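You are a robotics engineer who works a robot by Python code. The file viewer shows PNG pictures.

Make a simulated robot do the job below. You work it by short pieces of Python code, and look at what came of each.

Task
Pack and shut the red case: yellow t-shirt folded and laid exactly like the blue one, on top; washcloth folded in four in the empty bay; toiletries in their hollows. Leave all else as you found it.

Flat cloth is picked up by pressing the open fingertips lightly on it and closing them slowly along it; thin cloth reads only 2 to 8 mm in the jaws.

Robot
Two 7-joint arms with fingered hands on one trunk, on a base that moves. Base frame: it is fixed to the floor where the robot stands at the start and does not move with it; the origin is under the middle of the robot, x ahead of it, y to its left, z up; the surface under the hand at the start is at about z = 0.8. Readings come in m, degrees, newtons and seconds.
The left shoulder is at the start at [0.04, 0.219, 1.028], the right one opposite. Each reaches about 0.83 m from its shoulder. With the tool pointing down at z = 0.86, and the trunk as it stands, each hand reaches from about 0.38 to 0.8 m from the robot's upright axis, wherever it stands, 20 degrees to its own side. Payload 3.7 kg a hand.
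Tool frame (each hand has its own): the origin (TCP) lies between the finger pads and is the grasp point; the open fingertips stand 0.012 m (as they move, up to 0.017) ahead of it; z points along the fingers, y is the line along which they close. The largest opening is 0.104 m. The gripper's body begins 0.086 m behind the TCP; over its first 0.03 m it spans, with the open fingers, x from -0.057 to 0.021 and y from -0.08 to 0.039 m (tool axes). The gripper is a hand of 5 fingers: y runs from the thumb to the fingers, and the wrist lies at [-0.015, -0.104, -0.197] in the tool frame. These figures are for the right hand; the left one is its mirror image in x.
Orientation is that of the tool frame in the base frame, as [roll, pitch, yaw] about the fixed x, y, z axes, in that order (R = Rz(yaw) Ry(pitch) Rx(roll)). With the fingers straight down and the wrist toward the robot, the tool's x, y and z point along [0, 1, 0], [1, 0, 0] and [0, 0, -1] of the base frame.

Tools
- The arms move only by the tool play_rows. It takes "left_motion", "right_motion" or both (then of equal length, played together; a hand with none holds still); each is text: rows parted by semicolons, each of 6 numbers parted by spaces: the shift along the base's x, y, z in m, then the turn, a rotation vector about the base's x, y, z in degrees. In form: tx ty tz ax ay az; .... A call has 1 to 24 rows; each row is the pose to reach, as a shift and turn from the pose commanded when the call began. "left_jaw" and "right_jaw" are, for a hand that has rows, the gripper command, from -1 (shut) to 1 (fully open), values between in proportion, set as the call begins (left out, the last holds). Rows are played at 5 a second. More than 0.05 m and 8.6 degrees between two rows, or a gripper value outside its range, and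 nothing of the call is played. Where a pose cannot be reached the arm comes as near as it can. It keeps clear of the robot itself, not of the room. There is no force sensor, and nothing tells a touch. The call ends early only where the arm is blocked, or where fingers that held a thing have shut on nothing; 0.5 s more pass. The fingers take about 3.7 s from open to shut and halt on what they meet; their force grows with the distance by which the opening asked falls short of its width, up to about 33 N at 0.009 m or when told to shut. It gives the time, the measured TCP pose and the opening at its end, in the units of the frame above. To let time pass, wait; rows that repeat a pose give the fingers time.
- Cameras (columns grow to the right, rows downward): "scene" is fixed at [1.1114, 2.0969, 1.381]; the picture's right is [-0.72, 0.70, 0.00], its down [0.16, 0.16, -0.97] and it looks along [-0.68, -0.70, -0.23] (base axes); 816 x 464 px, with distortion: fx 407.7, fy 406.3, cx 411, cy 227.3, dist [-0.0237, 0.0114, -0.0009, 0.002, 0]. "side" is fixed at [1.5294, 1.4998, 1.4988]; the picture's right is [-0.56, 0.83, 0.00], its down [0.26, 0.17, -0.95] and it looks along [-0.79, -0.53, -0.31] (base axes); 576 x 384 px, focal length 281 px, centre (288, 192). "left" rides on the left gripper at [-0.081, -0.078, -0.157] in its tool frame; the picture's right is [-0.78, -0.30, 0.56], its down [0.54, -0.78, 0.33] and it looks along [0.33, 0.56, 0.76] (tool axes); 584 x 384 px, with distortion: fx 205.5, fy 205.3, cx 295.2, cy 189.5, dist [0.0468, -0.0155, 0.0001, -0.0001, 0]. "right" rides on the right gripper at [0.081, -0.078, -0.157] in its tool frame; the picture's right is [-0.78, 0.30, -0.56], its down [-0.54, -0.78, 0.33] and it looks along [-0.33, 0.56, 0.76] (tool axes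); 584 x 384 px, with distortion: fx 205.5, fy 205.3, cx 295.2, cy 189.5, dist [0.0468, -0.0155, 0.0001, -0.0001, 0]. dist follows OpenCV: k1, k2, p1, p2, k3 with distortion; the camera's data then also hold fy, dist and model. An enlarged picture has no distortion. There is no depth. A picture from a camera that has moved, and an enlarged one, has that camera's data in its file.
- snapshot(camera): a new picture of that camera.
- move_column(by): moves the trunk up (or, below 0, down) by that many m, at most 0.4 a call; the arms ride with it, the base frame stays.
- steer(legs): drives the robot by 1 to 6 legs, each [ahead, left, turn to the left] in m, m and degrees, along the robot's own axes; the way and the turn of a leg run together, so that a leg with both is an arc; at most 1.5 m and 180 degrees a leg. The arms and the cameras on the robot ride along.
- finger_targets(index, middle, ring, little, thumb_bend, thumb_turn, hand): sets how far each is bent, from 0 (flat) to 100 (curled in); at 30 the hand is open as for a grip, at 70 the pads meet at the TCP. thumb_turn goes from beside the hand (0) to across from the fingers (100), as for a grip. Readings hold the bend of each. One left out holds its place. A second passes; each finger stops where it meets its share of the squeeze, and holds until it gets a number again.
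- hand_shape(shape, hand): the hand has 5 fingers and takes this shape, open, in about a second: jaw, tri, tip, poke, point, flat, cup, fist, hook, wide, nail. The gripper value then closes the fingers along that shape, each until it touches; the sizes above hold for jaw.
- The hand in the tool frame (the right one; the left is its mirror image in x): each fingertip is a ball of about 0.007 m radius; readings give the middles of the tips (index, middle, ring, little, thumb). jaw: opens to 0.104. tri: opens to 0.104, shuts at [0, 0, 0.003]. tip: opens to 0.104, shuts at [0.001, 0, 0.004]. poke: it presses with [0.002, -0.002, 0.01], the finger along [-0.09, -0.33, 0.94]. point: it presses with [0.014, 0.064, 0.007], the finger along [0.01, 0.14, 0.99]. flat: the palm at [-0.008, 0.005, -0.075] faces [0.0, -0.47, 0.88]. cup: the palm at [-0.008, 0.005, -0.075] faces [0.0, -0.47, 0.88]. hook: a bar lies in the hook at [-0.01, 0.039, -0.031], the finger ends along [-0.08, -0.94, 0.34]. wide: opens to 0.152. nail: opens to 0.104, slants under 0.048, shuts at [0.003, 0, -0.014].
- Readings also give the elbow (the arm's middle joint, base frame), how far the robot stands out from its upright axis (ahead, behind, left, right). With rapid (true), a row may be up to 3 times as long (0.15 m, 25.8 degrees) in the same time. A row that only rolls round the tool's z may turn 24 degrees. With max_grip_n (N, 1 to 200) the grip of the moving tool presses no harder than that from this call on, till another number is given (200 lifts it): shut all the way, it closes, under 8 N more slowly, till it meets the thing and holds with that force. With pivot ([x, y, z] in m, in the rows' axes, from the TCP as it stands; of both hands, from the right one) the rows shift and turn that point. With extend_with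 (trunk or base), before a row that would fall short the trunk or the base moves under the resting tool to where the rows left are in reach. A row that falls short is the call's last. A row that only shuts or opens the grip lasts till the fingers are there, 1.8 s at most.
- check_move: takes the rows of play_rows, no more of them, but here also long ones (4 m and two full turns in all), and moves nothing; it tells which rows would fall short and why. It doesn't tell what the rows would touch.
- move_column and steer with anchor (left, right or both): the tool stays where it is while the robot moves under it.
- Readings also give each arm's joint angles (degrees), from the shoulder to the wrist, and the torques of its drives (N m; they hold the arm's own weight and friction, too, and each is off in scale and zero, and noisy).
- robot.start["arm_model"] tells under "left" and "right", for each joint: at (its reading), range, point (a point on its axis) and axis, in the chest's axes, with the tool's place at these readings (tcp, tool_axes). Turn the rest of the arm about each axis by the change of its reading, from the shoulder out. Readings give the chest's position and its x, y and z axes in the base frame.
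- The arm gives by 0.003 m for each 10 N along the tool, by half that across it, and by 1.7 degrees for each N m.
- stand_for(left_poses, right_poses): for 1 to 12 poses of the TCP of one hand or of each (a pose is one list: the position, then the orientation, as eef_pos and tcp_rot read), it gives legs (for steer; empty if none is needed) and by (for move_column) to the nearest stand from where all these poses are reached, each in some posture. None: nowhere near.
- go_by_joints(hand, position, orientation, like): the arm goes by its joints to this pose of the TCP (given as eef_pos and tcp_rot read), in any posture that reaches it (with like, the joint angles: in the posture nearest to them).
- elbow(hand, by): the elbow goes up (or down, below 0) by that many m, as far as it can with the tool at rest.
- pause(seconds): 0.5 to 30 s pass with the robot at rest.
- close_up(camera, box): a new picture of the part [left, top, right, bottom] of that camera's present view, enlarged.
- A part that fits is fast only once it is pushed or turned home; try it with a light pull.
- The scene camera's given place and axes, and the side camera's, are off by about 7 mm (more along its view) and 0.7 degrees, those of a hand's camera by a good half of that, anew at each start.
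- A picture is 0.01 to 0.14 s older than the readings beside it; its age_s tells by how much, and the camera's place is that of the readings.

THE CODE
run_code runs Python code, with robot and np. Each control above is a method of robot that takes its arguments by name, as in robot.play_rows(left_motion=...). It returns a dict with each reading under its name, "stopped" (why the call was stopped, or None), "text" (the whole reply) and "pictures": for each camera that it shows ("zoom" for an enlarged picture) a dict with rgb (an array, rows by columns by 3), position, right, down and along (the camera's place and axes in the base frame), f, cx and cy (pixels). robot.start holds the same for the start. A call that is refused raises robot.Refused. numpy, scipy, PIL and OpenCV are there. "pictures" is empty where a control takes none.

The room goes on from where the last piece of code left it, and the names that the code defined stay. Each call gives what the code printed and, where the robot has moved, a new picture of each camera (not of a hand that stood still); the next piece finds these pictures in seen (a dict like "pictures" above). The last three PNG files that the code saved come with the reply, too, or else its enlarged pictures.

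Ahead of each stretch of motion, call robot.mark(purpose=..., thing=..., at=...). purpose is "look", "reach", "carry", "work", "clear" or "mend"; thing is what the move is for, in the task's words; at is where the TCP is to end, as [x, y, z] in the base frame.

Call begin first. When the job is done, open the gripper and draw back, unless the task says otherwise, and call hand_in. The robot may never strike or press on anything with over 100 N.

Request:
begin()

```text
The code runs in /workdir/runs/start0.
clock: 0.0
left_eef_pos: [0.4591, 0.3192, 1.0271]
left_tcp_rot: [-179.5, -0.1, 89.9]
left_width: 0.1037
left_shape: jaw
left_bend: [30.0, 30.0, 30.0, 30.0, 30.0, 97.0]
left_fingertips: [[-0.0061, 0.0588, 0.0026], [0.0112, 0.06, 0.0044], [0.028, 0.0602, -0.0001], [0.0435, 0.0571, -0.0196], [-0.0003, -0.0588, 0.0018]]
left_joint angles: [95.8, 65.1, -56.8, 108.6, 79.6, -98.5, 38.8]
left_joint torques: [10.54, -2.66, 6.86, -0.32, -0.44, 0.65, -0.03]
left_elbow: [0.1869, 0.4999, 1.0538]
right_eef_pos: [0.5514, -0.0897, 1.0418]
right_tcp_rot: [-179.9, -0.1, 89.4]
right_width: 0.1037
right_shape: jaw
right_bend: [30.0, 30.0, 30.0, 30.0, 30.0, 97.0]
right_fingertips: [[0.0059, 0.0584, 0.0026], [-0.0112, 0.0599, 0.0037], [-0.0281, 0.059, 0.0001], [-0.0428, 0.0563, -0.0198], [0.0001, -0.0593, 0.0012]]
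right_joint angles: [102.4, 24.6, -67.2, 86.7, -113.4, 100.0, -123.8]
right_joint torques: [15.84, -0.48, 7.14, 0.09, -0.31, -0.52, -0.07]
right_elbow: [0.3281, -0.3339, 1.0991]
trunk travel left (down, up): [-0.265, 0.207]
robot x, y, heading: [-0.0029, 0.0004, 0.1]
stands out: [0.62, 0.41, 0.58, 0.41]
chest position: [0.0018, 0.0012, 1.0269]
chest axes: [[1.0, 0.0, -0.0017], [0.0, 1.0, -0.0011], [0.0017, 0.0011, 1.0]]
at 0 s; pictures: scene, right, left, side
```

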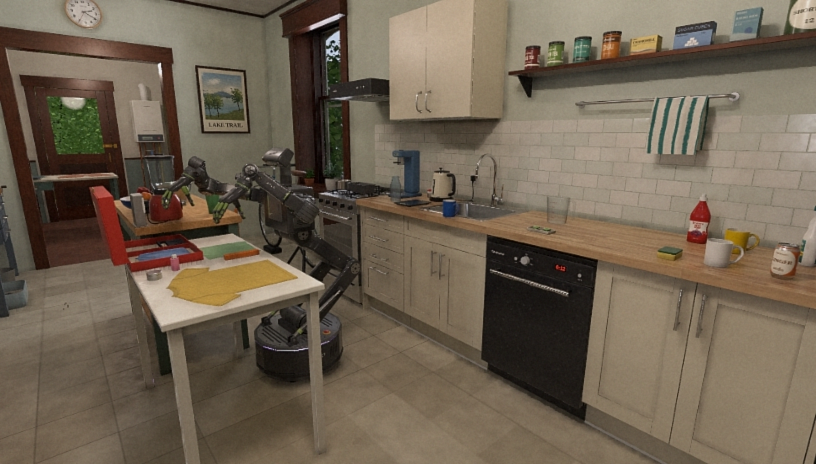

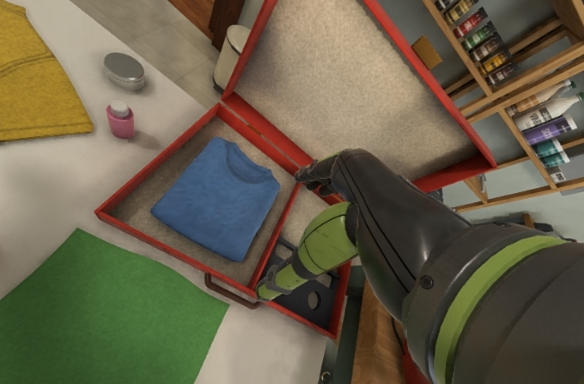

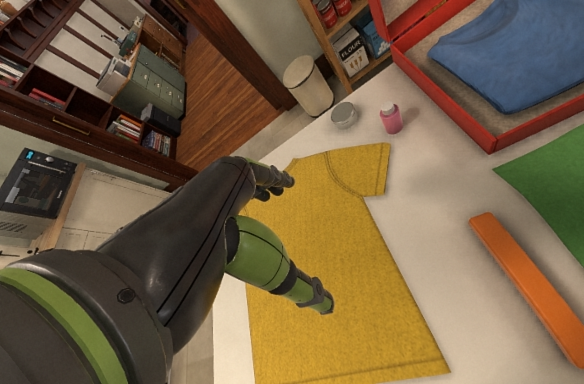

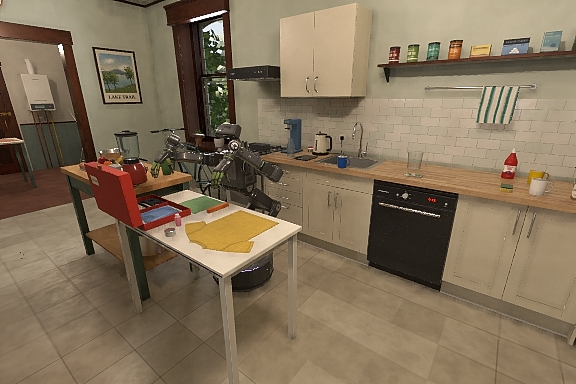

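```python
import os, json
print(robot.start.keys())
for k,v in robot.start['pictures'].items():
    print(k, {a:(b if a!='rgb' else b.shape) for a,b in v.items()})
print(robot.start['arm_model'])
from PIL import Image
def sv(p,name):
    Image.fromarray(p['rgb']).save(name)
r=robot.close_up(camera='scene',box=[80,170,340,340]); print(r['text']); sv(r['pictures']['zoom'],'a.png'); zs=r['pictures']['zoom']
r=robot.close_up(camera='side',box=[80,150,310,290]); print(r['text']); sv(r['pictures']['zoom'],'b.png'); zd=r['pictures']['zoom']
print({a:(b if a!='rgb' else b.shape) for a,b in zs.items()})
```

```text
dict_keys(['stopped', 'text', 'clock', 'left_eef_pos', 'left_tcp_rot', 'left_width', 'left_shape', 'left_bend', 'left_fingertips', 'left_joint angles', 'left_joint torques', 'left_elbow', 'right_eef_pos', 'right_tcp_rot', 'right_width', 'right_shape', 'right_bend', 'right_fingertips', 'right_joint angles', 'right_joint torques', 'right_elbow', 'trunk travel left (down, up)', 'robot x, y, heading', 'stands out', 'chest position', 'chest axes', 'pictures', 'arm_model'])
scene {'position': array([1.1114, 2.0969, 1.381 ]), 'right': array([-0.7176,  0.6964,  0.    ]), 'down': array([ 0.1579,  0.1627, -0.974 ]), 'along': array([-0.6783, -0.6989, -0.2268]), 'f': 407.7, 'cx': 411.0, 'cy': 227.3, 'fy': 406.3, 'dist': array([-0.0237,  0.0114, -0.0009,  0.002 ,  0.    ]), 'model': 'radial', 'age_s': 0.095, 'rgb': (464, 816, 3)}
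right {'position': array([ 0.4741, -0.0081,  1.1979]), 'right': array([ 0.289 , -0.7796,  0.5556]), 'down': array([-0.7825, -0.5267, -0.3322]), 'along': array([ 0.5516, -0.3388, -0.7623]), 'f': 205.5, 'cx': 295.2, 'cy': 189.5, 'fy': 205.3, 'dist': array([ 0.0468, -0.0155,  0.0001, -0.0001,  0.    ]), 'model': 'radial', 'age_s': 0.034, 'rgb': (384, 584, 3)}
left {'position': array([0.3829, 0.2371, 1.1849]), 'right': array([-0.3027, -0.7749, -0.5548]), 'down': array([-0.7785,  0.5368, -0.3251]), 'along': array([ 0.5497,  0.3335, -0.7658]), 'f': 205.5, 'cx': 295.2, 'cy': 189.5, 'fy': 205.3, 'dist': array([ 0.0468, -0.0155,  0.0001, -0.0001,  0.    ]), 'model': 'radial', 'age_s': 0.025, 'rgb': (384, 584, 3)}
side {'position': array([1.5294, 1.4998, 1.4988]), 'right': array([-0.5554,  0.8316,  0.    ]), 'down': array([ 0.2612,  0.1744, -0.9494]), 'along': array([-0.7895, -0.5273, -0.3141]), 'f': 281.1, 'cx': 288.0, 'cy': 192.0, 'age_s': 0.082, 'rgb': (384, 576, 3)}
{'left': {'at': [95.83, 65.1, -56.79, 108.6, 79.58, -98.48, 38.84], 'range': [[-66.0, 170.0], [-23.0, 147.0], [-147.0, 147.0], [2.0, 144.0], [-164.0, 164.0], [-115.0, 115.0], [-172.0, 172.0]], 'point': [[0.0383, 0.1495, 0.0008], [0.0383, 0.218, 0.0009], [0.0781, 0.3043, 0.0051], [0.185, 0.4986, 0.0275], [0.2469, 0.4551, 0.0863], [0.3521, 0.3309, 0.201], [0.385, 0.331, 0.1569]], 'axis': [[0.0, -1.0, -0.0011], [-0.1033, -0.0011, 0.9947], [-0.4187, -0.907, -0.0445], [0.5806, -0.2297, -0.7811], [-0.5283, 0.6238, -0.576], [-0.5044, -0.7763, -0.3781], [-0.5977, -0.0021, 0.8017]], 'slides': [False, False, False, False, False, False, False], 'tcp': [0.4555, 0.3165, 0.0031], 'tool_axes': [[0.0021, 1.0, 0.0042], [1.0, -0.0021, -0.0052], [-0.0052, 0.0042, -1.0]]}, 'right': {'at': [102.42, 24.59, -67.2, 86.73, -113.38, 99.98,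 -123.84], 'range': [[-66.0, 170.0], [-23.0, 147.0], [-147.0, 147.0], [2.0, 144.0], [-164.0, 164.0], [-115.0, 115.0], [-172.0, 172.0]], 'point': [[0.0383, -0.1518, 0.0005], [0.0383, -0.2203, 0.0004], [0.1227, -0.2599, 0.0191], [0.3257, -0.3356, 0.072], [0.375, -0.2688, 0.1197], [0.4428, -0.107, 0.2139], [0.476, -0.1071, 0.17]], 'axis': [[0.0, -1.0, -0.0011], [0.2167, 0.0011, -0.9762], [0.8877, -0.4164, 0.1965], [-0.3572, -0.3534, 0.8646], [0.3407, 0.8126, 0.4729], [-0.6565, 0.5657, -0.499], [0.6037, -0.0026, -0.7972]], 'slides': [False, False, False, False, False, False, False], 'tcp': [0.5479, -0.0922, 0.0169], 'tool_axes': [[0.01, 0.9999, 0.0044], [0.9999, -0.01, 0.0024], [0.0024, 0.0043, -1.0]]}}
2.65 times; it has an f, cx and cy of its own
2.50 times; it has an f, cx and cy of its own
{'position': array([1.1114, 2.0969, 1.381 ]), 'right': array([-0.7176,  0.6964,  0.    ]), 'down': array([ 0.1579,  0.1627, -0.974 ]), 'along': array([-0.6783, -0.6989, -0.2268]), 'f': 1080.6, 'cx': 948.5, 'cy': 153.7, 'age_s': 0.095, 'rgb': (459, 816, 3)}
at 0 s; pictures: a.png, b.png
```

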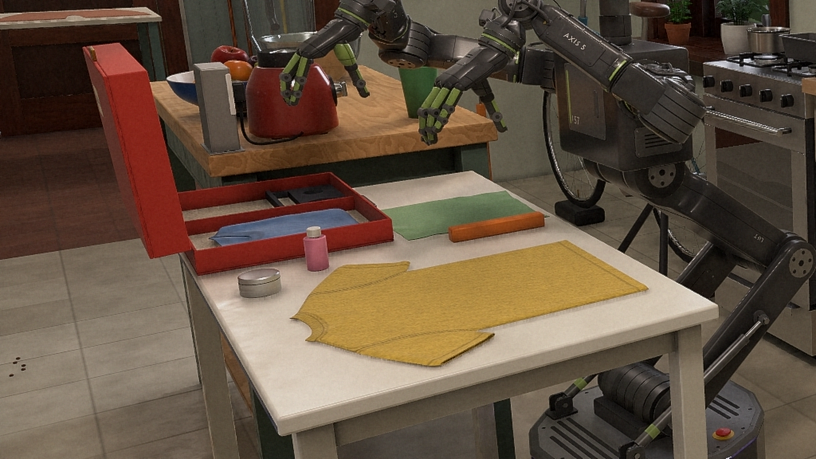

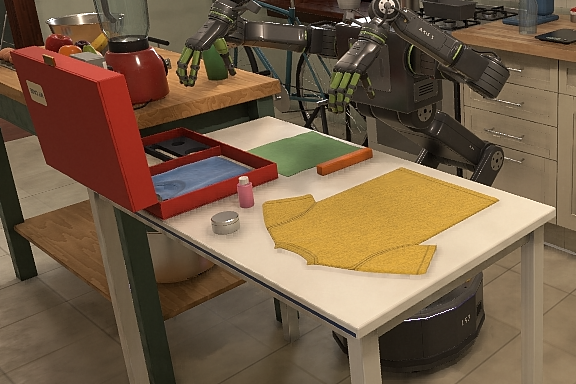

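```python
Z={}
def zoom(cam,box,name,key=None):
    r=robot.close_up(camera=cam,box=box); p=r['pictures']['zoom']; sv(p,name); Z[key or name]=p; print(name,p['rgb'].shape,p['f'],p['cx'],p['cy']); return p
zoom('right',[80,70,380,370],'r1.png')
zoom('scene',[105,220,215,285],'s1.png')
zoom('side',[110,180,210,250],'d1.png')
```

```text
r1.png (385, 584, 3) 269.9 373.6 154.3
s1.png (459, 816, 3) 2828.0 2170.7 50.4
d1.png (384, 576, 3) 1542.0 990.2 65.8
at 0 s; pictures: r1.png, s1.png, d1.png
```

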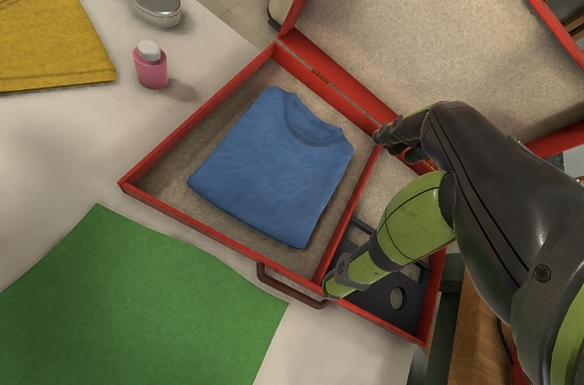

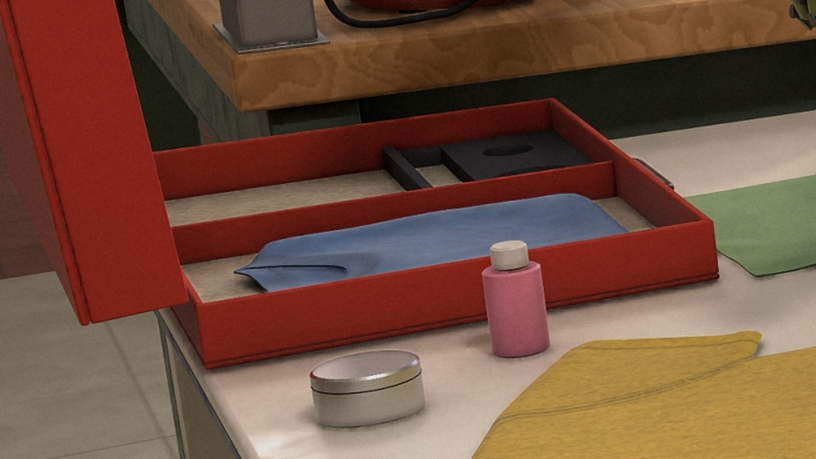

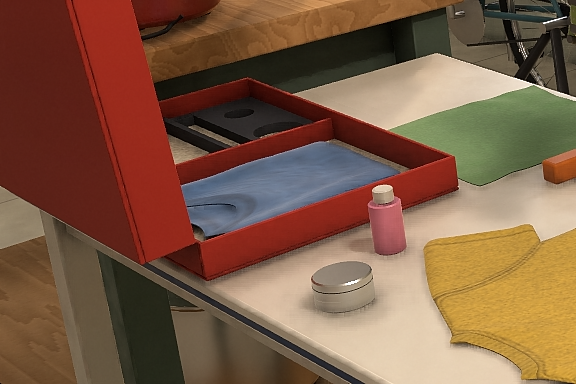

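```python
import cv2
from scipy.spatial.transform import Rotation as Rot
def ray(p,u,v):
    fy=p.get('fy',p['f'])
    if 'dist' in p and p['dist'] is not None:
        K=np.array([[p['f'],0,p['cx']],[0,fy,p['cy']],[0,0,1.]])
        x,y=cv2.undistortPoints(np.array([[[u,v]]],float),K,np.array(p['dist'],float))[0,0]
    else: x,y=(u-p['cx'])/p['f'],(v-p['cy'])/fy
    d=x*np.array(p['right'])+y*np.array(p['down'])+np.array(p['along'])
    return np.array(p['position'],float),d/np.linalg.norm(d)
def onz(p,u,v,z):
    o,d=ray(p,u,v); return o+d*(z-o[2])/d[2]
def tri(*obs):
    A=np.zeros((3,3));b=np.zeros(3);rs=[]
    for p,u,v in obs:
        o,d=ray(p,u,v);M=np.eye(3)-np.outer(d,d);A+=M;b+=M@o;rs.append((o,M))
    X=np.linalg.solve(A,b)
    return X,[round(float(np.linalg.norm(M@(X-o))),4) for o,M in rs]
def proj(p,X):
    X=np.asarray(X,float);D=X-np.array(p['position'])
    z=D@np.array(p['along']);x=D@np.array(p['right'])/z;y=D@np.array(p['down'])/z
    if 'dist' in p and p['dist'] is not None:
        k1,k2,p1,p2,k3=p['dist'];r2=x*x+y*y;r2c=np.minimum(r2,3.2);k=1+k1*r2c+k2*r2c**2+k3*r2c**3
        x,y=x*k+2*p1*x*y+p2*(r2+2*x*x),y*k+p1*(r2+2*y*y)+2*p2*x*y
    u=p['f']*x+p['cx'];v=p.get('fy',p['f'])*y+p['cy']
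    return np.stack([np.where(z>0,u,-1e4),np.where(z>0,v,-1e4)],-1)
def top(p,z,xr,yr,res=0.001,name=None,grid=0.05):
    # picture: up = +x, left = +y
    xs=np.arange(xr[1],xr[0],-res);ys=np.arange(yr[1],yr[0],-res)
    X,Y=np.meshgrid(xs,ys,indexing='ij');P=np.stack([X,Y,np.full_like(X,z)],-1)
    uv=proj(p,P).astype(np.float32)
    im=cv2.remap(np.ascontiguousarray(p['rgb']),uv[...,0],uv[...,1],cv2.INTER_CUBIC)
    if grid:
        ov=im.copy()
        for x in np.arange(np.ceil(xr[0]/grid)*grid,xr[1],grid):
            r=int(round((xr[1]-x)/res));cv2.line(ov,(0,r),(im.shape[1],r),(255,255,255),1)
        for y in np.arange(np.ceil(yr[0]/grid)*grid,yr[1],grid):
            c=int(round((yr[1]-y)/res));cv2.line(ov,(c,0),(c,im.shape[0]),(255,255,255),1)
        im=cv2.addWeighted(ov,0.3,im,0.7,0)
        for x in np.arange(np.ceil(xr[0]/grid)*grid,xr[1],grid):
            r=int(round((xr[1]-x)/res));cv2.putText(im,'%.2f'%x,(0,r-2),0,0.38,(0,255,255),1)
        for y in np.arange(np.ceil(yr[0]/grid)*grid,yr[1],grid):
            c=int(round((yr[1]-y)/res));cv2.putText(im,'%.2f'%y,(c-14,10),0,0.36,(0,255,255),1)
    if name: Image.fromarray(im).save(name)
    return im
np.set_printoptions(precision=4,suppress=True)
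S0=robot.start['pictures']
r1,s1,d1=Z['r1.png'],Z['s1.png'],Z['d1.png']
print('case front-left top',tri((r1,118,183),(s1,713,221),(d1,455,156)))
print('bottle top',tri((r1,149,48),(s1,508,246),(d1,382,189),(S0['left'],387,106)))
print('tin top',tri((S0['right'],124,68),(s1,365,367),(d1,342,274),(S0['left'],343,112)))
print('green corner',tri((r1,97,203),(s1,757,276),(d1,480,185),(S0['left'],493,169)))
print('green corner LR',tri((r1,97,203),(S0['left'],493,169)))
print('sleeve corner',tri((r1,116,81),(s1,760,333),(d1,532,225),(S0['left'],390,144)))
print('sleeve corner',tri((r1,116,81),(S0['left'],386,194)))
print('case front right top',tri((r1,427,347),(s1,552,98),(d1,248,78)))
```

```text
case front-left top (array([0.526 , 0.0877, 0.8427]), [0.0036, 0.0154, 0.0168])
bottle top (array([0.6607, 0.1518, 0.8639]), [0.0032, 0.016, 0.0153, 0.0095])
tin top (array([0.7562, 0.2128, 0.8223]), [0.0024, 0.0165, 0.0153, 0.0081])
green corner (array([0.5009, 0.0977, 0.7995]), [0.0061, 0.0183, 0.0158, 0.0124])
green corner LR (array([0.5002, 0.0975, 0.785 ]), [0.0082, 0.0082])
sleeve corner (array([0.5801, 0.2013, 0.8105]), [0.0607, 0.0359, 0.06, 0.0324])
sleeve corner (array([0.6485, 0.239 , 0.6412]), [0.0479, 0.0479])
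case front right top (array([ 0.5011, -0.3515,  0.8466]), [0.0072, 0.0201, 0.0145])
at 0 s; pictures: none, as the robot has not moved
```

```python
top(S0['left'],0.795,(0.15,0.95),(-0.2,0.9),0.00125,'a.png')
top(S0['right'],0.795,(0.15,0.95),(-0.5,0.6),0.00125,'b.png')
top(zd,0.795,(0.1,0.95),(-0.5,0.9),0.0015,'c.png')
```

```text
at 0 s; pictures: a.png, b.png, c.png
```

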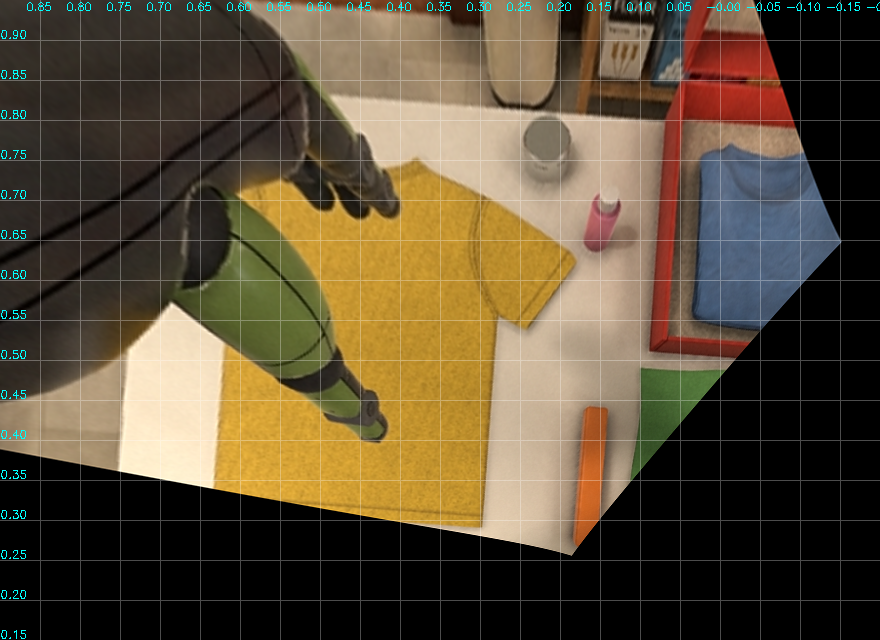

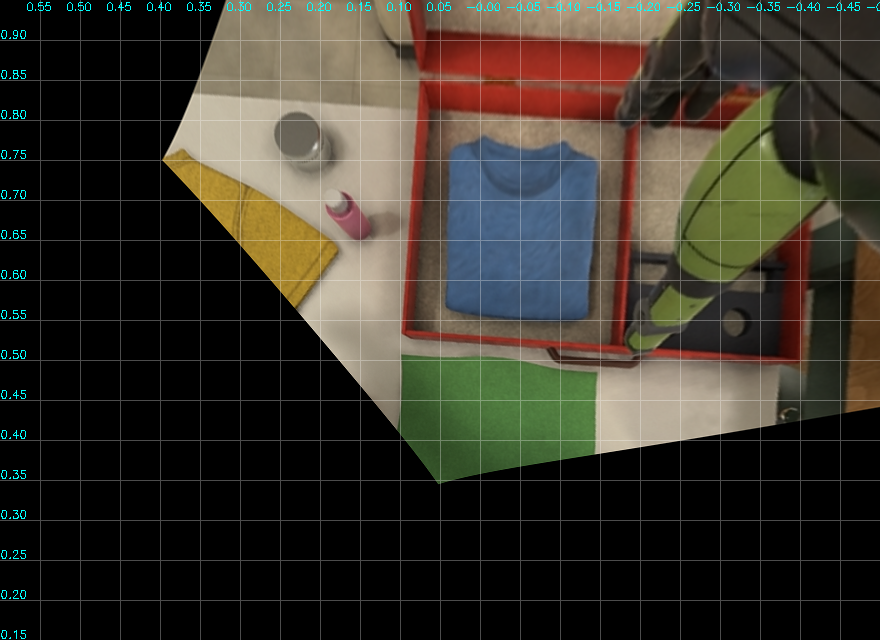

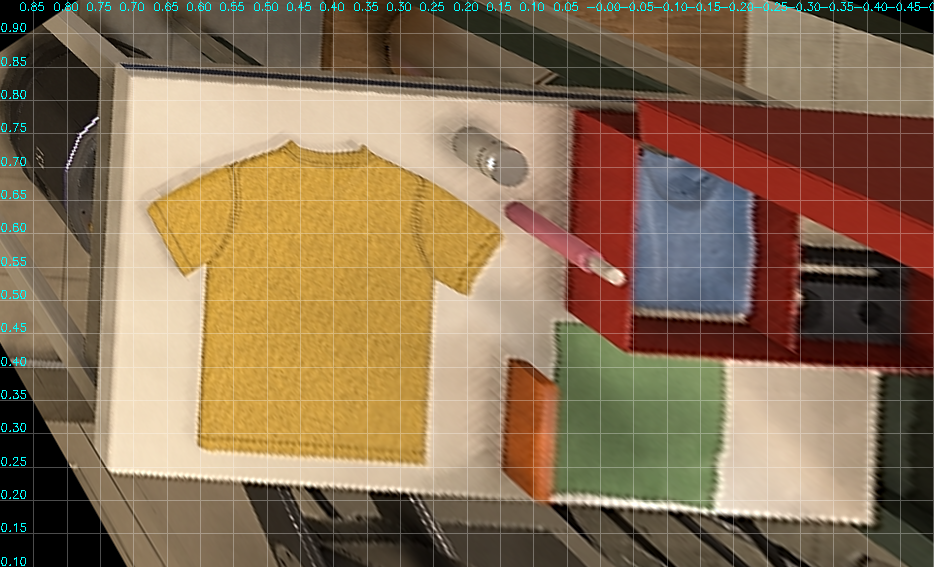

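```python
zoom('scene',[158,255,228,312],'s2.png')
zoom('side',[178,215,268,262],'d2.png')
zoom('right',[135,125,295,275],'r2.png')
```

```text
s2.png (459, 816, 3) 3224.2 2150.1 -221.9
d2.png (384, 576, 3) 1799.0 704.0 -105.6
r2.png (385, 584, 3) 530.5 494.4 165.8
at 0 s; pictures: s2.png, d2.png, r2.png
```

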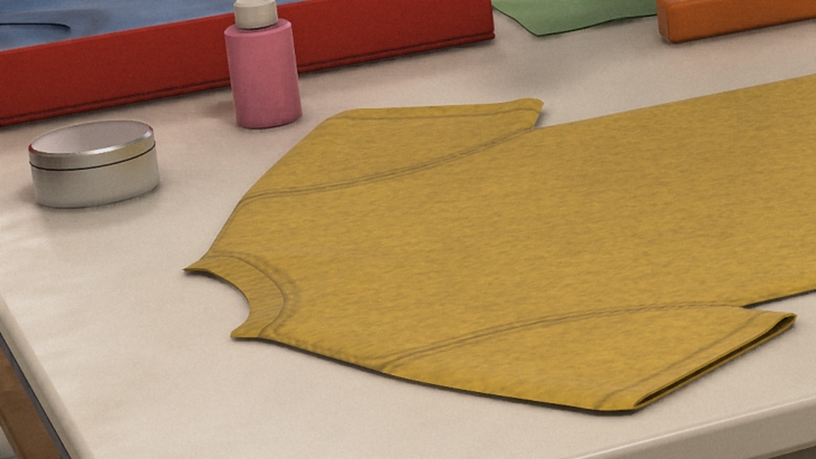

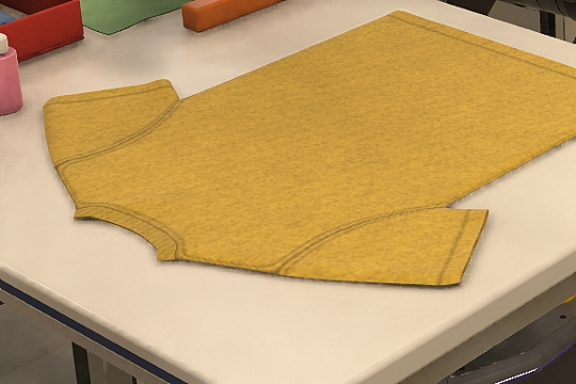

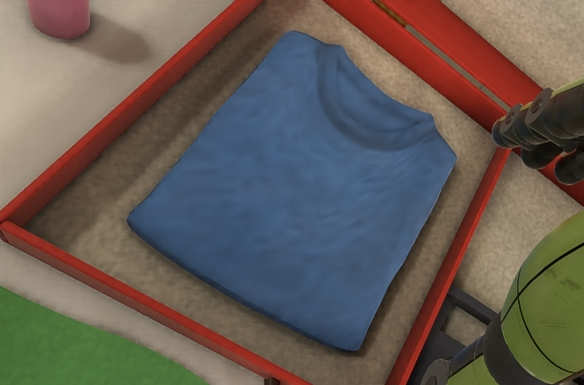

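```python
zoom('left',[410,0,584,125],'l2.png')
zoom('scene',[128,230,200,270],'s3.png')
zoom('side',[128,190,192,232],'d3.png')
```

```text
l2.png (385, 584, 3) 632.3 -319.0 577.6
s3.png (459, 816, 3) 4492.5 3161.2 -25.9
d3.png (384, 576, 3) 2529.9 1440.0 21.0
at 0 s; pictures: l2.png, s3.png, d3.png
```

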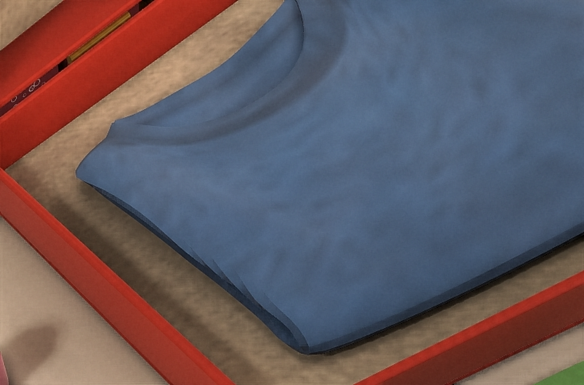

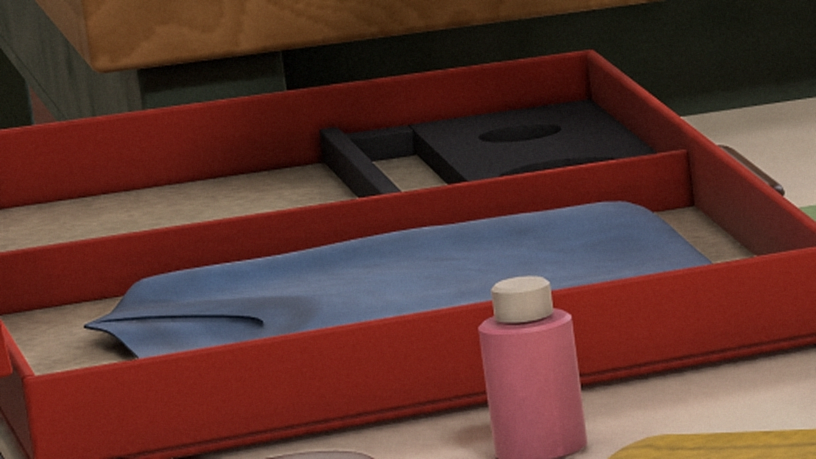

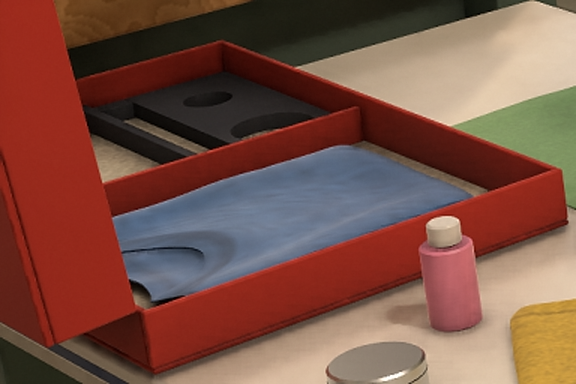

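```python
zoom('left',[280,80,450,210],'l3.png')
zoom('left',[400,120,584,384],'l4.png')
zoom('right',[0,30,170,260],'r3.png')
```

```text
l3.png (385, 584, 3) 614.6 87.8 323.7
l4.png (385, 584, 3) 302.6 144.7 100.8
r3.png (385, 584, 3) 349.9 507.9 267.0
at 0 s; pictures: l3.png, l4.png, r3.png
```

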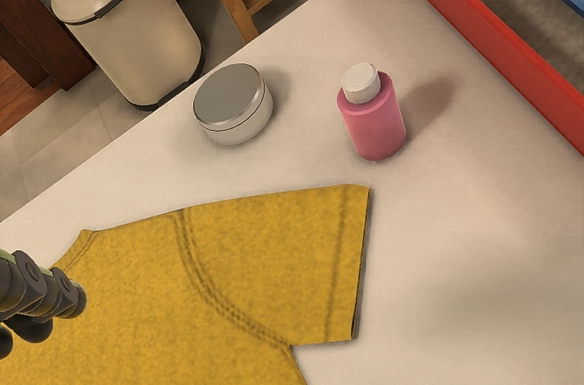

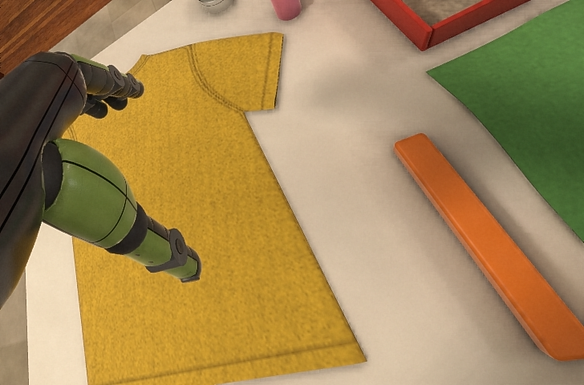

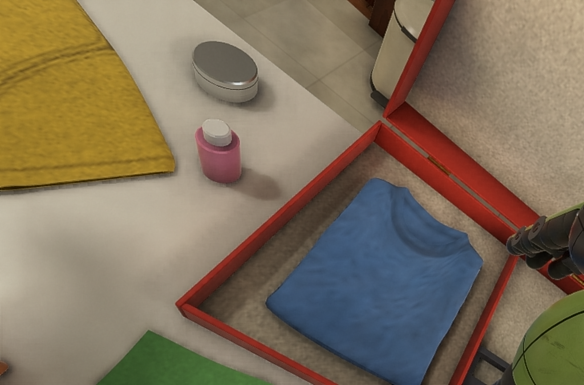

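```python
def tips(r,h):
    R=Rot.from_euler('xyz',r[h+'_tcp_rot'],degrees=True).as_matrix()
    return np.array(r[h+'_eef_pos'])+np.array(r[h+'_fingertips'])@R.T
def mark(p,pts,name,r=3):
    im=np.ascontiguousarray(p['rgb']).copy()
    for X in pts:
        u,v=proj(p,X); cv2.circle(im,(int(round(u)),int(round(v))),r,(255,0,255),1)
    Image.fromarray(im).save(name)
st=robot.start
T=np.vstack([tips(st,'left'),tips(st,'right')]);print(T)
p=zoom('scene',[150,175,255,232],'s4.png');mark(p,T,'s4.png');print(proj(p,T))
p=zoom('side',[142,140,242,202],'d4.png');mark(p,T,'d4.png');print(proj(p,T))
zoom('scene',[195,228,330,300],'s5.png')
```

```text
[[ 0.5179  0.313   1.024 ]
 [ 0.5191  0.3303  1.0222]
 [ 0.5193  0.3471  1.0267]
 [ 0.5164  0.3626  1.0463]
 [ 0.4003  0.319   1.0258]
 [ 0.6099 -0.0844  1.0391]
 [ 0.6112 -0.1015  1.038 ]
 [ 0.6101 -0.1184  1.0415]
 [ 0.6073 -0.1331  1.0614]
 [ 0.4921 -0.089   1.0407]]
s4.png (459, 816, 3) 3101.4 2009.6 411.8
[[546.3358 346.8834]
 [555.8573 354.9693]
 [565.7412 351.563 ]
 [577.9796 319.9475]
 [759.351  316.2987]
 [158.6606 250.3786]
 [148.9661 248.9757]
 [142.7107 239.8518]
 [137.0612 205.6243]
 [358.7991 224.976 ]]
d4.png (384, 576, 3) 1619.1 841.0 313.0
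[[403.5593 292.0167]
 [415.0919 297.0905]
 [426.6143 295.6286]
 [438.5928 278.0327]
 [495.4517 262.5553]
 [ 75.2571 237.0248]
 [ 64.8474 235.9163]
 [ 56.09   230.0829]
 [ 47.788  209.4666]
 [170.994  211.2929]]
s5.png (459, 816, 3) 2428.2 1299.4 7.9
at 0 s; pictures: s4.png, d4.png, s5.png
```

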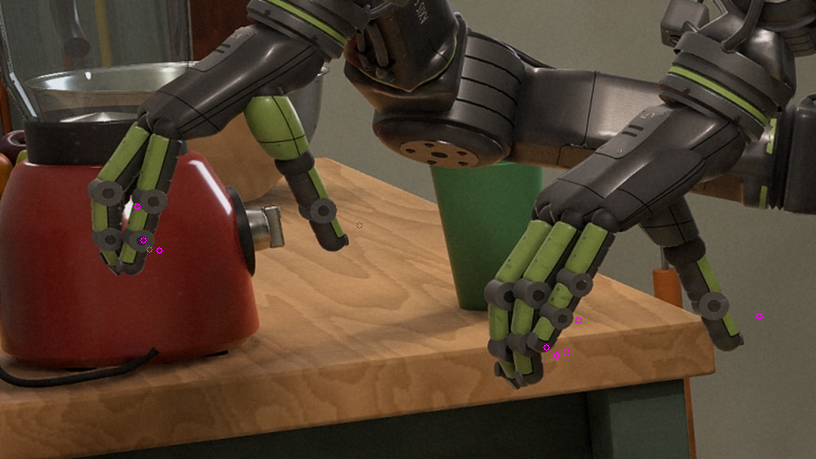

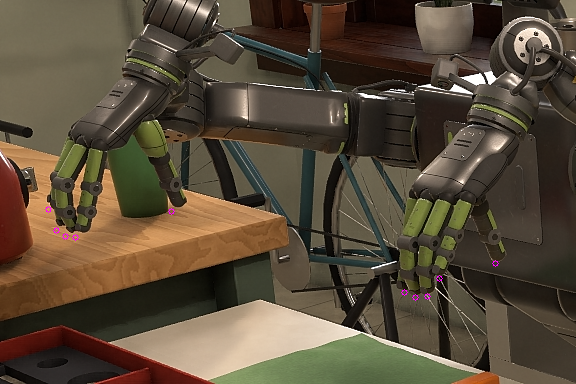

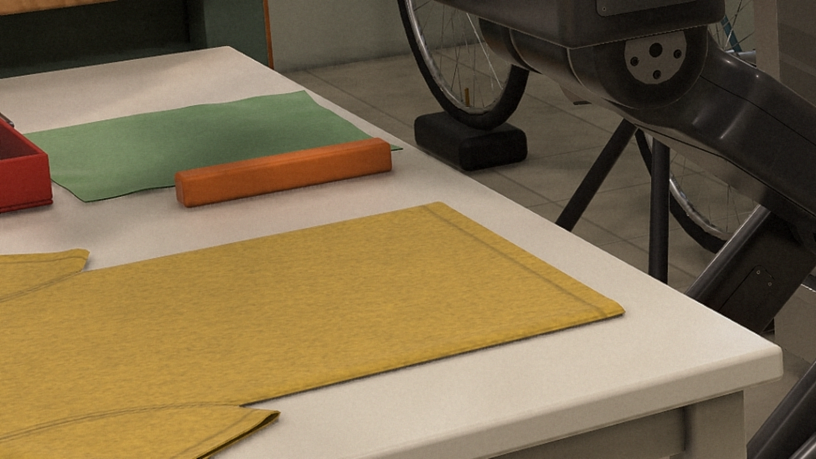

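```python
from scipy.optimize import least_squares
def RT(r,h): return Rot.from_euler('xyz',r[h+'_tcp_rot'],degrees=True).as_matrix()
P={k[:-4]:v for k,v in Z.items()}; P['zs']=zs;P['zd']=zd;P['L0']=S0['left'];P['R0']=S0['right']
def camof(k):
    return {'s':'scene','d':'side','l':'left','r':'right','L':'left','R':'right'}[k[0]] if k not in('zs','zd') else {'zs':'scene','zd':'side'}[k]
CAL={c:np.zeros(6) for c in ['scene','side','left','right']}
def cor(p,cam,cal=None):
    c=(cal or CAL)[cam]; q=dict(p)
    A=np.stack([p['right'],p['down'],p['along']],1).astype(float)
    U,_,Vt=np.linalg.svd(A);A=U@Vt
    q['position']=np.array(p['position'])+A@c[:3]
    A2=A@Rot.from_rotvec(c[3:]).as_matrix()
    q['right'],q['down'],q['along']=A2[:,0],A2[:,1],A2[:,2]
    return q
OBS={
'caseFL':[('s1',713,221),('d1',455,156),('r3',177,303),('l4',430,28)],
'caseFLb':[('s1',718,277),('d1',458,189),('l4',423,50)],
'caseFR':[('s1',552,98),('d1',248,78),('r1',428,347)],
'caseBL':[('s1',197,304),('d1',199,244),('r3',380,122)],
'green':[('s1',757,276),('d1',480,185),('r3',149,330),('l4',426,72)],
'slRu':[('s2',334,112),('d2',45,101),('r3',174,170),('l3',371,187)],
'slRl':[('s2',542,100),('d2',168,80),('l3',353,338)],
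'colR':[('s2',184,269),('d2',75,216),('l3',83,230)],
'colL':[('s2',232,336),('d2',158,260)],
'slLu':[('s2',632,410),('d2',458,285)],
'slLl':[('s2',795,315),('d2',489,210)],
'hemR':[('s5',441,202),('d2',398,11),('l4',366,361)],
'hemL':[('s5',624,312),('zd',499,199)],
'bottle':[('s1',508,246),('d1',382,189),('r3',216,128),('l3',359,76)],
'tin':[('s1',365,366),('d1',342,273),('r3',225,62),('l3',228,95)],
'thL':[('s4',731,340),('d4',497,251)],
'thR':[('s4',337,240),('d4',178,198)],
'ixR':[('s4',133,266),('d4',83,223)],
}
KN={'thL':T[4],'thR':T[9],'ixR':T[5]}
PL=['green','slRu','slRl','colR','colL','slLu','slLl','hemR','hemL','caseFLb']
def BA():
    names=list(OBS); cams=list(CAL)
    X0=[tri(*[(cor(P[k],camof(k)),u,v) for k,u,v in OBS[n]])[0] for n in names]
    def f(x):
        cal={c:x[6*i:6*i+6] for i,c in enumerate(cams)}; zt=x[24]; X=x[25:].reshape(-1,3); res=[]
        for c in cams:
            s=(0.007,0.7) if c in('scene','side') else (0.004,0.45)
            res+=list(cal[c][:3]/s[0])+list(cal[c][3:]/np.radians(s[1])*1.4)
        Q={}
        for n,Xi in zip(names,X):
            for k,u,v in OBS[n]:
                if k not in Q: Q[k]=cor(P[k],camof(k),cal)
                res+=list((proj(Q[k],Xi)-[u,v])/(2.0 if camof(k) in('scene','side') else 1.5))
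            if n in KN: res+=list((Xi-KN[n])/0.003)
            if n in PL: res.append((Xi[2]-zt-(0.0 if n in('caseFLb',) else 0.002 if n=='green' else 0.004))/0.002)
        return np.array(res)
    x0=np.concatenate([np.concatenate([CAL[c] for c in cams]),[0.795],np.ravel(X0)])
    s=least_squares(f,x0,loss='soft_l1',x_scale=0.01)
    for i,c in enumerate(cams): CAL[c]=s.x[6*i:6*i+6]; print(c,CAL[c][:3],np.degrees(CAL[c][3:]))
    print('table',s.x[24],'cost',s.cost)
    X=s.x[25:].reshape(-1,3)
    for n,Xi in zip(names,X): print(n,Xi,[np.round(proj(cor(P[k],camof(k)),Xi)-[u,v],1).tolist() for k,u,v in OBS[n]])
    return dict(zip(names,X))
W=BA()
```

```text
scene [-0.0039 -0.0045 -0.0026] [ 0.3138  0.5305 -0.334 ]
side [0.0023 0.0009 0.0007] [-0.42   -0.2496  0.0221]
left [-0.0069 -0.0068  0.001 ] [ 0.0501 -0.1887 -0.3088]
right [ 0.0015  0.0004 -0.0108] [ 0.1891 -0.0758 -0.2207]
table 0.7980684119465837 cost 19.268154480441723
caseFL [0.522  0.0891 0.8413] [[-1.5, -0.8], [-1.2, -0.6], [-0.0, 1.1], [-0.6, 2.0]]
caseFLb [0.5219 0.0892 0.8   ] [[0.2, 1.4], [-0.0, -0.1], [0.2, -0.2]]
caseFR [ 0.4929 -0.3676  0.8391] [[1.6, 0.6], [-1.1, -1.1], [0.4, -0.9]]
caseBL [0.8111 0.0687 0.8403] [[0.7, 1.1], [-0.3, -0.9], [0.7, -0.7]]
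green [0.5011 0.1016 0.7999] [[-0.2, 0.3], [-0.0, 0.4], [-0.6, 0.1], [0.2, -1.2]]
slRu [0.6339 0.1808 0.8015] [[1.8, 1.2], [0.6, -1.2], [0.3, 0.2], [-0.7, -2.0]]
slRl [0.5462 0.2437 0.8037] [[0.7, 1.2], [1.0, -0.1], [0.1, -0.9]]
colR [0.7583 0.3822 0.8015] [[-0.4, -1.3], [-0.6, 0.8], [0.0, 1.1]]
colL [0.7653 0.4899 0.801 ] [[-0.3, -0.5], [0.6, 0.1]]
slLu [0.6641 0.7003 0.8007] [[-0.6, 0.2], [0.9, -1.6]]
slLl [0.5715 0.6496 0.8036] [[0.5, 0.4], [-0.9, 0.3]]
hemR [0.3006 0.2998 0.8017] [[-1.6, 0.6], [0.4, -0.7], [-0.1, 0.5]]
hemL [0.3226 0.6275 0.8019] [[-0.0, -0.4], [0.2, 1.1]]
bottle [0.6613 0.1574 0.8668] [[-0.5, -0.1], [-0.5, -0.6], [0.1, -0.5], [0.4, 0.7]]
tin [0.7574 0.2202 0.8265] [[0.5, -0.0], [-1.0, 0.4], [-0.3, 0.1], [-0.1, -0.2]]
thL [0.4023 0.3176 1.023 ] [[0.0, -1.8], [1.1, 1.8]]
thR [ 0.4895 -0.0889  1.0399] [[-0.9, -0.8], [0.8, 1.1]]
ixR [ 0.6084 -0.0839  1.038 ] [[-0.2, -1.4], [-0.2, 2.5]]
at 0 s; pictures: none, as the robot has not moved
```

```python
def C(k): return cor(P[k],camof(k))
top(C('zd'),0.802,(0.2,0.9),(0.0,0.8),0.001,'a.png')
top(C('r2'),0.818,(0.48,0.85),(-0.22,0.12),0.0005,'b.png',grid=0.025)
print('blue near-left',tri((C('r2'),128,216),(C('l2'),305,347),(C('d3'),472,197)))
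print('blue near-right',tri((C('r2'),360,348),(C('d3'),335,145),(C('s3'),625,202)))
print('blue collar L tip',tri((C('r2'),341,45),(C('l2'),113,123),(C('s3'),84,326)))
print('blue far-left',tri((C('r2'),290,31),(C('l2'),77,174)))
print('blue far-right',tri((C('r2'),457,155),(C('s3'),135,282)))
for n,(k,u,v) in {'FL':('zd',360,328),'NL':('zd',556,208),'NR':('zd',269,117)}.items(): print(n,onz(C(k),u,v,0.799))
```

```text
blue near-left (array([0.56  , 0.0437, 0.8212]), [0.0007, 0.0018, 0.0023])
blue near-right (array([ 0.5494, -0.1293,  0.8197]), [0.0012, 0.0029, 0.002])
blue collar L tip (array([ 0.7681, -0.0019,  0.8259]), [0.0071, 0.0096, 0.0162])
blue far-left (array([0.7461, 0.0371, 0.8191]), [0.0001, 0.0001])
blue far-right (array([ 0.7368, -0.138 ,  0.8185]), [0.0001, 0.0001])
FL [0.8509 0.7219 0.799 ]
NL [0.28   0.7555 0.799 ]
NR [ 0.2206 -0.3413  0.799 ]
at 0 s; pictures: a.png, b.png
```

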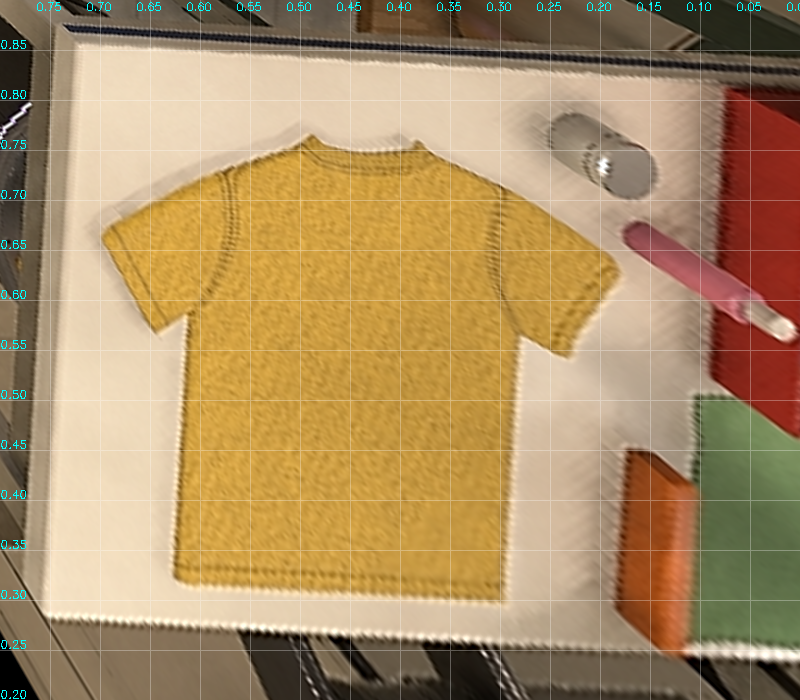

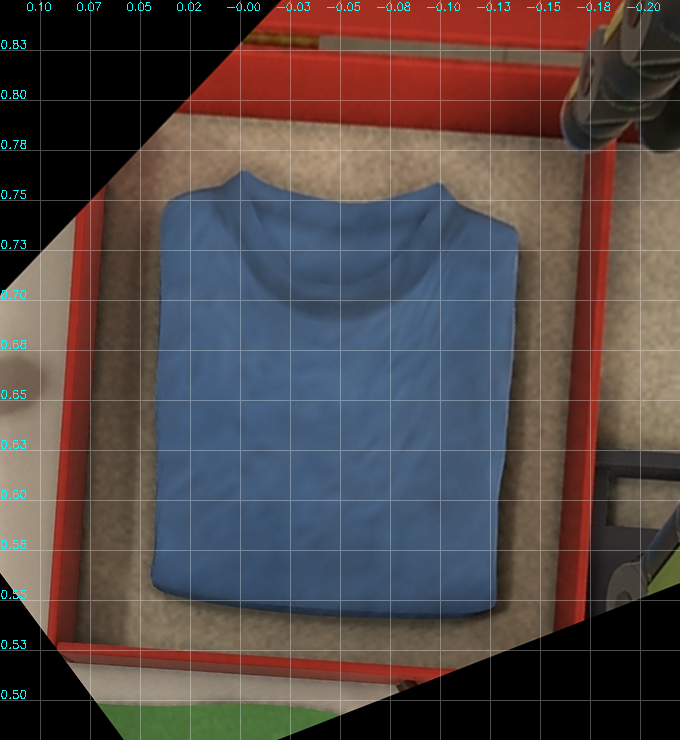

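```python
p=zoom('scene',[150,140,400,400],'s6.png');P['s6']=p
p=zoom('side',[170,110,310,300],'d6.png');P['d6']=p
p=zoom('scene',[230,150,370,300],'s7.png');P['s7']=p
```

```text
s6.png (459, 816, 3) 708.1 647.7 153.4
d6.png (384, 576, 3) 568.1 385.0 165.7
s7.png (459, 816, 3) 1235.2 746.5 236.1
at 0 s; pictures: s6.png, d6.png, s7.png
```

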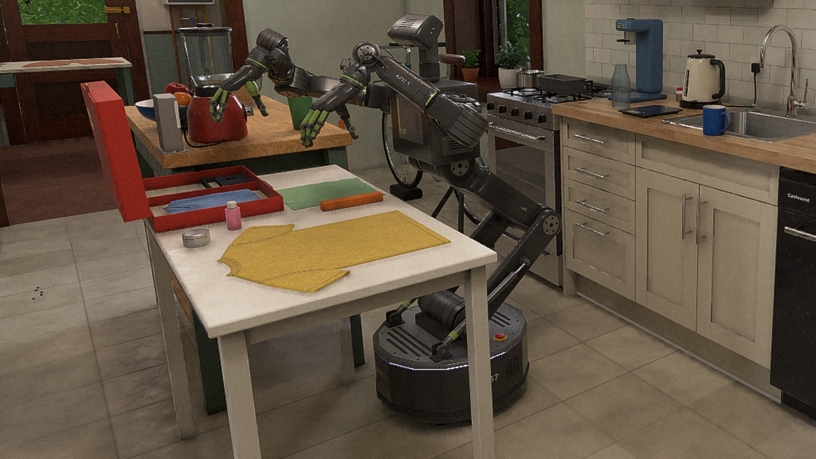

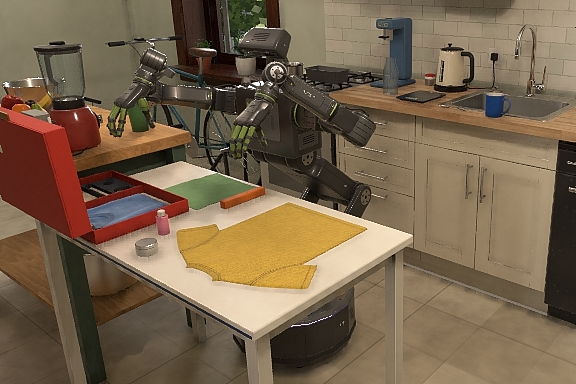

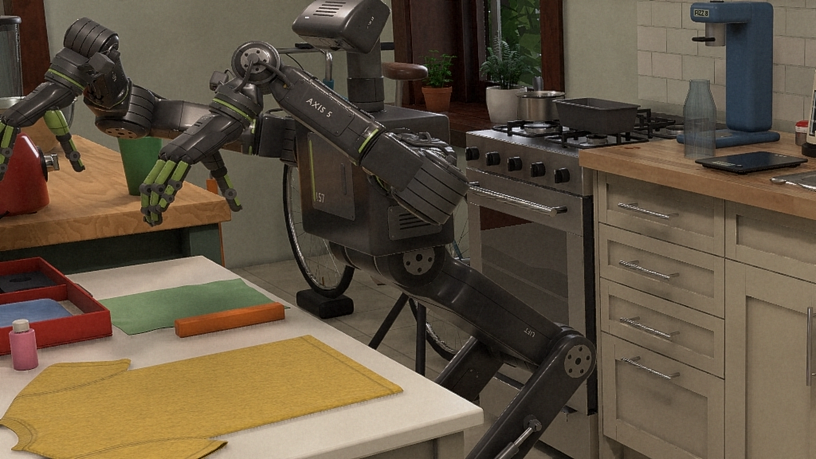

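```python
print('chest FL low',tri((C('s7'),370,254),(C('d6'),291,171)))
print('hip L',tri((C('s7'),419,259),(C('d6'),316,180)))
print('base front',onz(C('s6'),373,340,0.25),onz(C('s6'),529,335,0.25))
AM=robot.start['arm_model']
def fk(h,q,allp=False):
    m=AM[h];R=np.eye(3);t=np.zeros(3);pts=[];axs=[]
    for i in range(7):
        a=np.array(m['axis'][i]);a=a/np.linalg.norm(a);p=np.array(m['point'][i])
        pts.append(R@p+t);axs.append(R@a)
        Ri=Rot.from_rotvec(a*np.radians(q[i]-m['at'][i])).as_matrix()
        t=R@(p-Ri@p)+t;R=R@Ri
    pos=R@np.array(m['tcp'])+t;Rt=R@np.array(m['tool_axes']).T
    return (pos,Rt,np.array(pts),np.array(axs)) if allp else (pos,Rt)
def ik(h,pos,R,q0=None,reg=0.0005):
    m=AM[h];lo,hi=np.array(m['range']).T;q0=np.clip(np.array(m['at'] if q0 is None else q0,float),lo+1.5,hi-1.5)
    def f(q):
        p,Rt=fk(h,q);return np.concatenate([(p-pos)*10,Rot.from_matrix(Rt@R.T).as_rotvec(),reg*np.radians(q-q0)*10])
    s=least_squares(f,q0,bounds=(lo+1,hi-1),x_scale=50)
    p,Rt,pts,_=fk(h,s.x,True)
    return s.x,np.linalg.norm(p-pos),np.degrees(np.linalg.norm(Rot.from_matrix(Rt@R.T).as_rotvec())),pts
R0=np.array([[0,1,0],[1,0,0],[0,0,-1.]]).T
def ori(yaw=0,tx=0,ty=0):
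    # yaw: heading of tool y (thumb->fingers); then tilts about base x and y
    return (Rot.from_rotvec([0,np.radians(ty),0])*Rot.from_rotvec([np.radians(tx),0,0])*Rot.from_rotvec([0,0,np.radians(yaw)])).as_matrix()@R0
def eul(R): return Rot.from_matrix(R).as_euler('xyz',degrees=True)
for h in('left','right'):
    p,Rt,pts,axs=fk(h,AM[h]['at'],True);print(h,[round(np.linalg.norm(pts[i+1]-pts[i]),3) for i in range(6)],np.linalg.norm(pts[3]-pts[1]),np.linalg.norm(pts[5]-pts[3]),Rt.T@(pts[5]-p),Rt.T@axs[6])
def test(h,pos,R,base,q0=None,zc=1.027):
    Rb=Rot.from_euler('z',base[2],degrees=True).as_matrix()
    pc=Rb.T@(np.array(pos)-[base[0]+0.004,base[1],zc])
    q,e,a,pts=ik(h,pc,Rb.T@R,q0)
    print(h,np.round(pos,3),'err %.3f %.1f'%(e,a),np.round(q),'elbow',np.round(Rb@pts[3]+[base[0],base[1],zc],2));return q
for b in [(0.0,0.42,0),(0.06,0.42,0)]:
    print(b)
    for yaw in (90,60,30):
        test('right',[0.62,0.21,0.812],ori(yaw),b);test('right',[0.60,0.50,0.822],ori(yaw),b)
        test('left',[0.32,0.32,0.812],ori(-yaw),b);test('left',[0.32,0.44,0.822],ori(-yaw),b)
```

```text
chest FL low (array([0.1271, 0.1603, 0.8554]), [0.0239, 0.0239])
hip L (array([0.092 , 0.2513, 0.8436]), [0.038, 0.038])
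base front [ 0.2423 -0.0822  0.25  ] [-0.1531  0.247   0.25  ]
left [np.float64(0.069), np.float64(0.095), np.float64(0.223), np.float64(0.096), np.float64(0.199), np.float64(0.055)] 0.31774960267481056 0.29350971023119493 [ 0.015  -0.1045 -0.1973] [ 0.     -0.6019 -0.7986]
right [np.float64(0.069), np.float64(0.095), np.float64(0.223), np.float64(0.096), np.float64(0.199), np.float64(0.055)] 0.3178355077709223 0.2934382047382379 [-0.015  -0.1045 -0.1973] [-0.0001  0.6018  0.7986]
(0.0, 0.42, 0)
right [0.62  0.21  0.812] err 0.013 40.7 [ 118.   39. -146.   94. -118.    1. -171.] elbow [0.27 0.01 1.13]
right [0.6   0.5   0.822] err 0.011 30.1 [ 112.    5. -133.   80.  -90.    9. -171.] elbow [0.34 0.19 1.13]
left [0.32  0.32  0.812] err 0.000 0.0 [ 72.  16. -75. 115.  75. -69.   5.] elbow [0.33 0.71 0.94]
left [0.32  0.44  0.822] err 0.000 0.0 [ 68.  39. -68. 127.  85. -70.  -6.] elbow [0.28 0.82 0.94]
right [0.62  0.21  0.812] err 0.008 23.3 [ 119.   36. -143.   90.  -90.   14. -171.] elbow [0.28 0.02 1.14]
right [0.6   0.5   0.822] err 0.004 8.9 [  96.    8. -103.   68.  -90.   42. -171.] elbow [0.35 0.17 1.06]
left [0.32  0.32  0.812] err 0.000 0.0 [ 73.  14. -79. 123.  53. -78.  46.] elbow [0.34 0.7  0.94]
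left [0.32  0.44  0.822] err 0.000 0.0 [ 71.  39. -72. 138.  62. -74.  36.] elbow [0.28 0.82 0.95]
right [0.62  0.21  0.812] err 0.000 1.2 [  96.   43. -103.   80.  -90.   45. -171.] elbow [ 0.28 -0.    1.05]
right [0.6   0.5   0.822] err 0.000 0.0 [  82.    5.  -78.   67. -122.   66. -146.] elbow [0.35 0.19 0.99]
left [0.32  0.32  0.812] err 0.000 0.0 [ 74.   6. -83. 125.  43. -99.  80.] elbow [0.35 0.65 0.95]
left [0.32  0.44  0.822] err 0.000 0.0 [ 72.  30. -76. 142.  48. -96.  73.] elbow [0.31 0.78 0.94]
(0.06, 0.42, 0)
right [0.62  0.21  0.812] err 0.014 37.2 [ 123.   44. -146.  106. -117.    9. -171.] elbow [ 0.3  -0.01  1.14]
right [0.6   0.5   0.822] err 0.008 23.9 [ 113.    9. -127.   90.  -90.   16. -171.] elbow [0.39 0.16 1.14]
left [0.32  0.32  0.812] err 0.000 0.0 [ 72.  15. -78. 125.  68. -70.  18.] elbow [0.4  0.7  0.93]
left [0.32  0.44  0.822] err 0.000 0.0 [ 69.  40. -70. 139.  80. -69.   6.] elbow [0.34 0.83 0.94]
right [0.62  0.21  0.812] err 0.007 18.7 [ 124.   41. -146.  102.  -91.   15. -171.] elbow [ 0.31 -0.    1.15]
right [0.6   0.5   0.822] err 0.001 1.5 [  95.   13.  -99.   79.  -90.   46. -171.] elbow [0.41 0.15 1.05]
left [0.32  0.32  0.812] err 0.000 0.0 [ 72.  10. -82. 132.  49. -85.  57.] elbow [0.4  0.67 0.94]
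left [0.32  0.44  0.822] err 0.005 6.2 [ 75.  36. -76. 143.  67. -77.  45.] elbow [0.36 0.81 0.97]
right [0.62  0.21  0.812] err 0.000 0.0 [  74.   51.  -70.   96. -108.   62. -166.] elbow [ 0.3  -0.04  0.97]
right [0.6   0.5   0.822] err 0.000 0.0 [  81.   10.  -79.   85. -126.   71. -134.] elbow [0.41 0.16 0.98]
left [0.32  0.32  0.812] err 0.000 0.0 [  74.   -1.  -85.  132.   42. -108.   90.] elbow [0.4  0.61 0.94]
left [0.32  0.44  0.822] err 0.008 9.8 [  81.   20.  -82.  143.   61. -102.   87.] elbow [0.4  0.73 0.99]
at 0 s; pictures: none, as the robot has not moved
```

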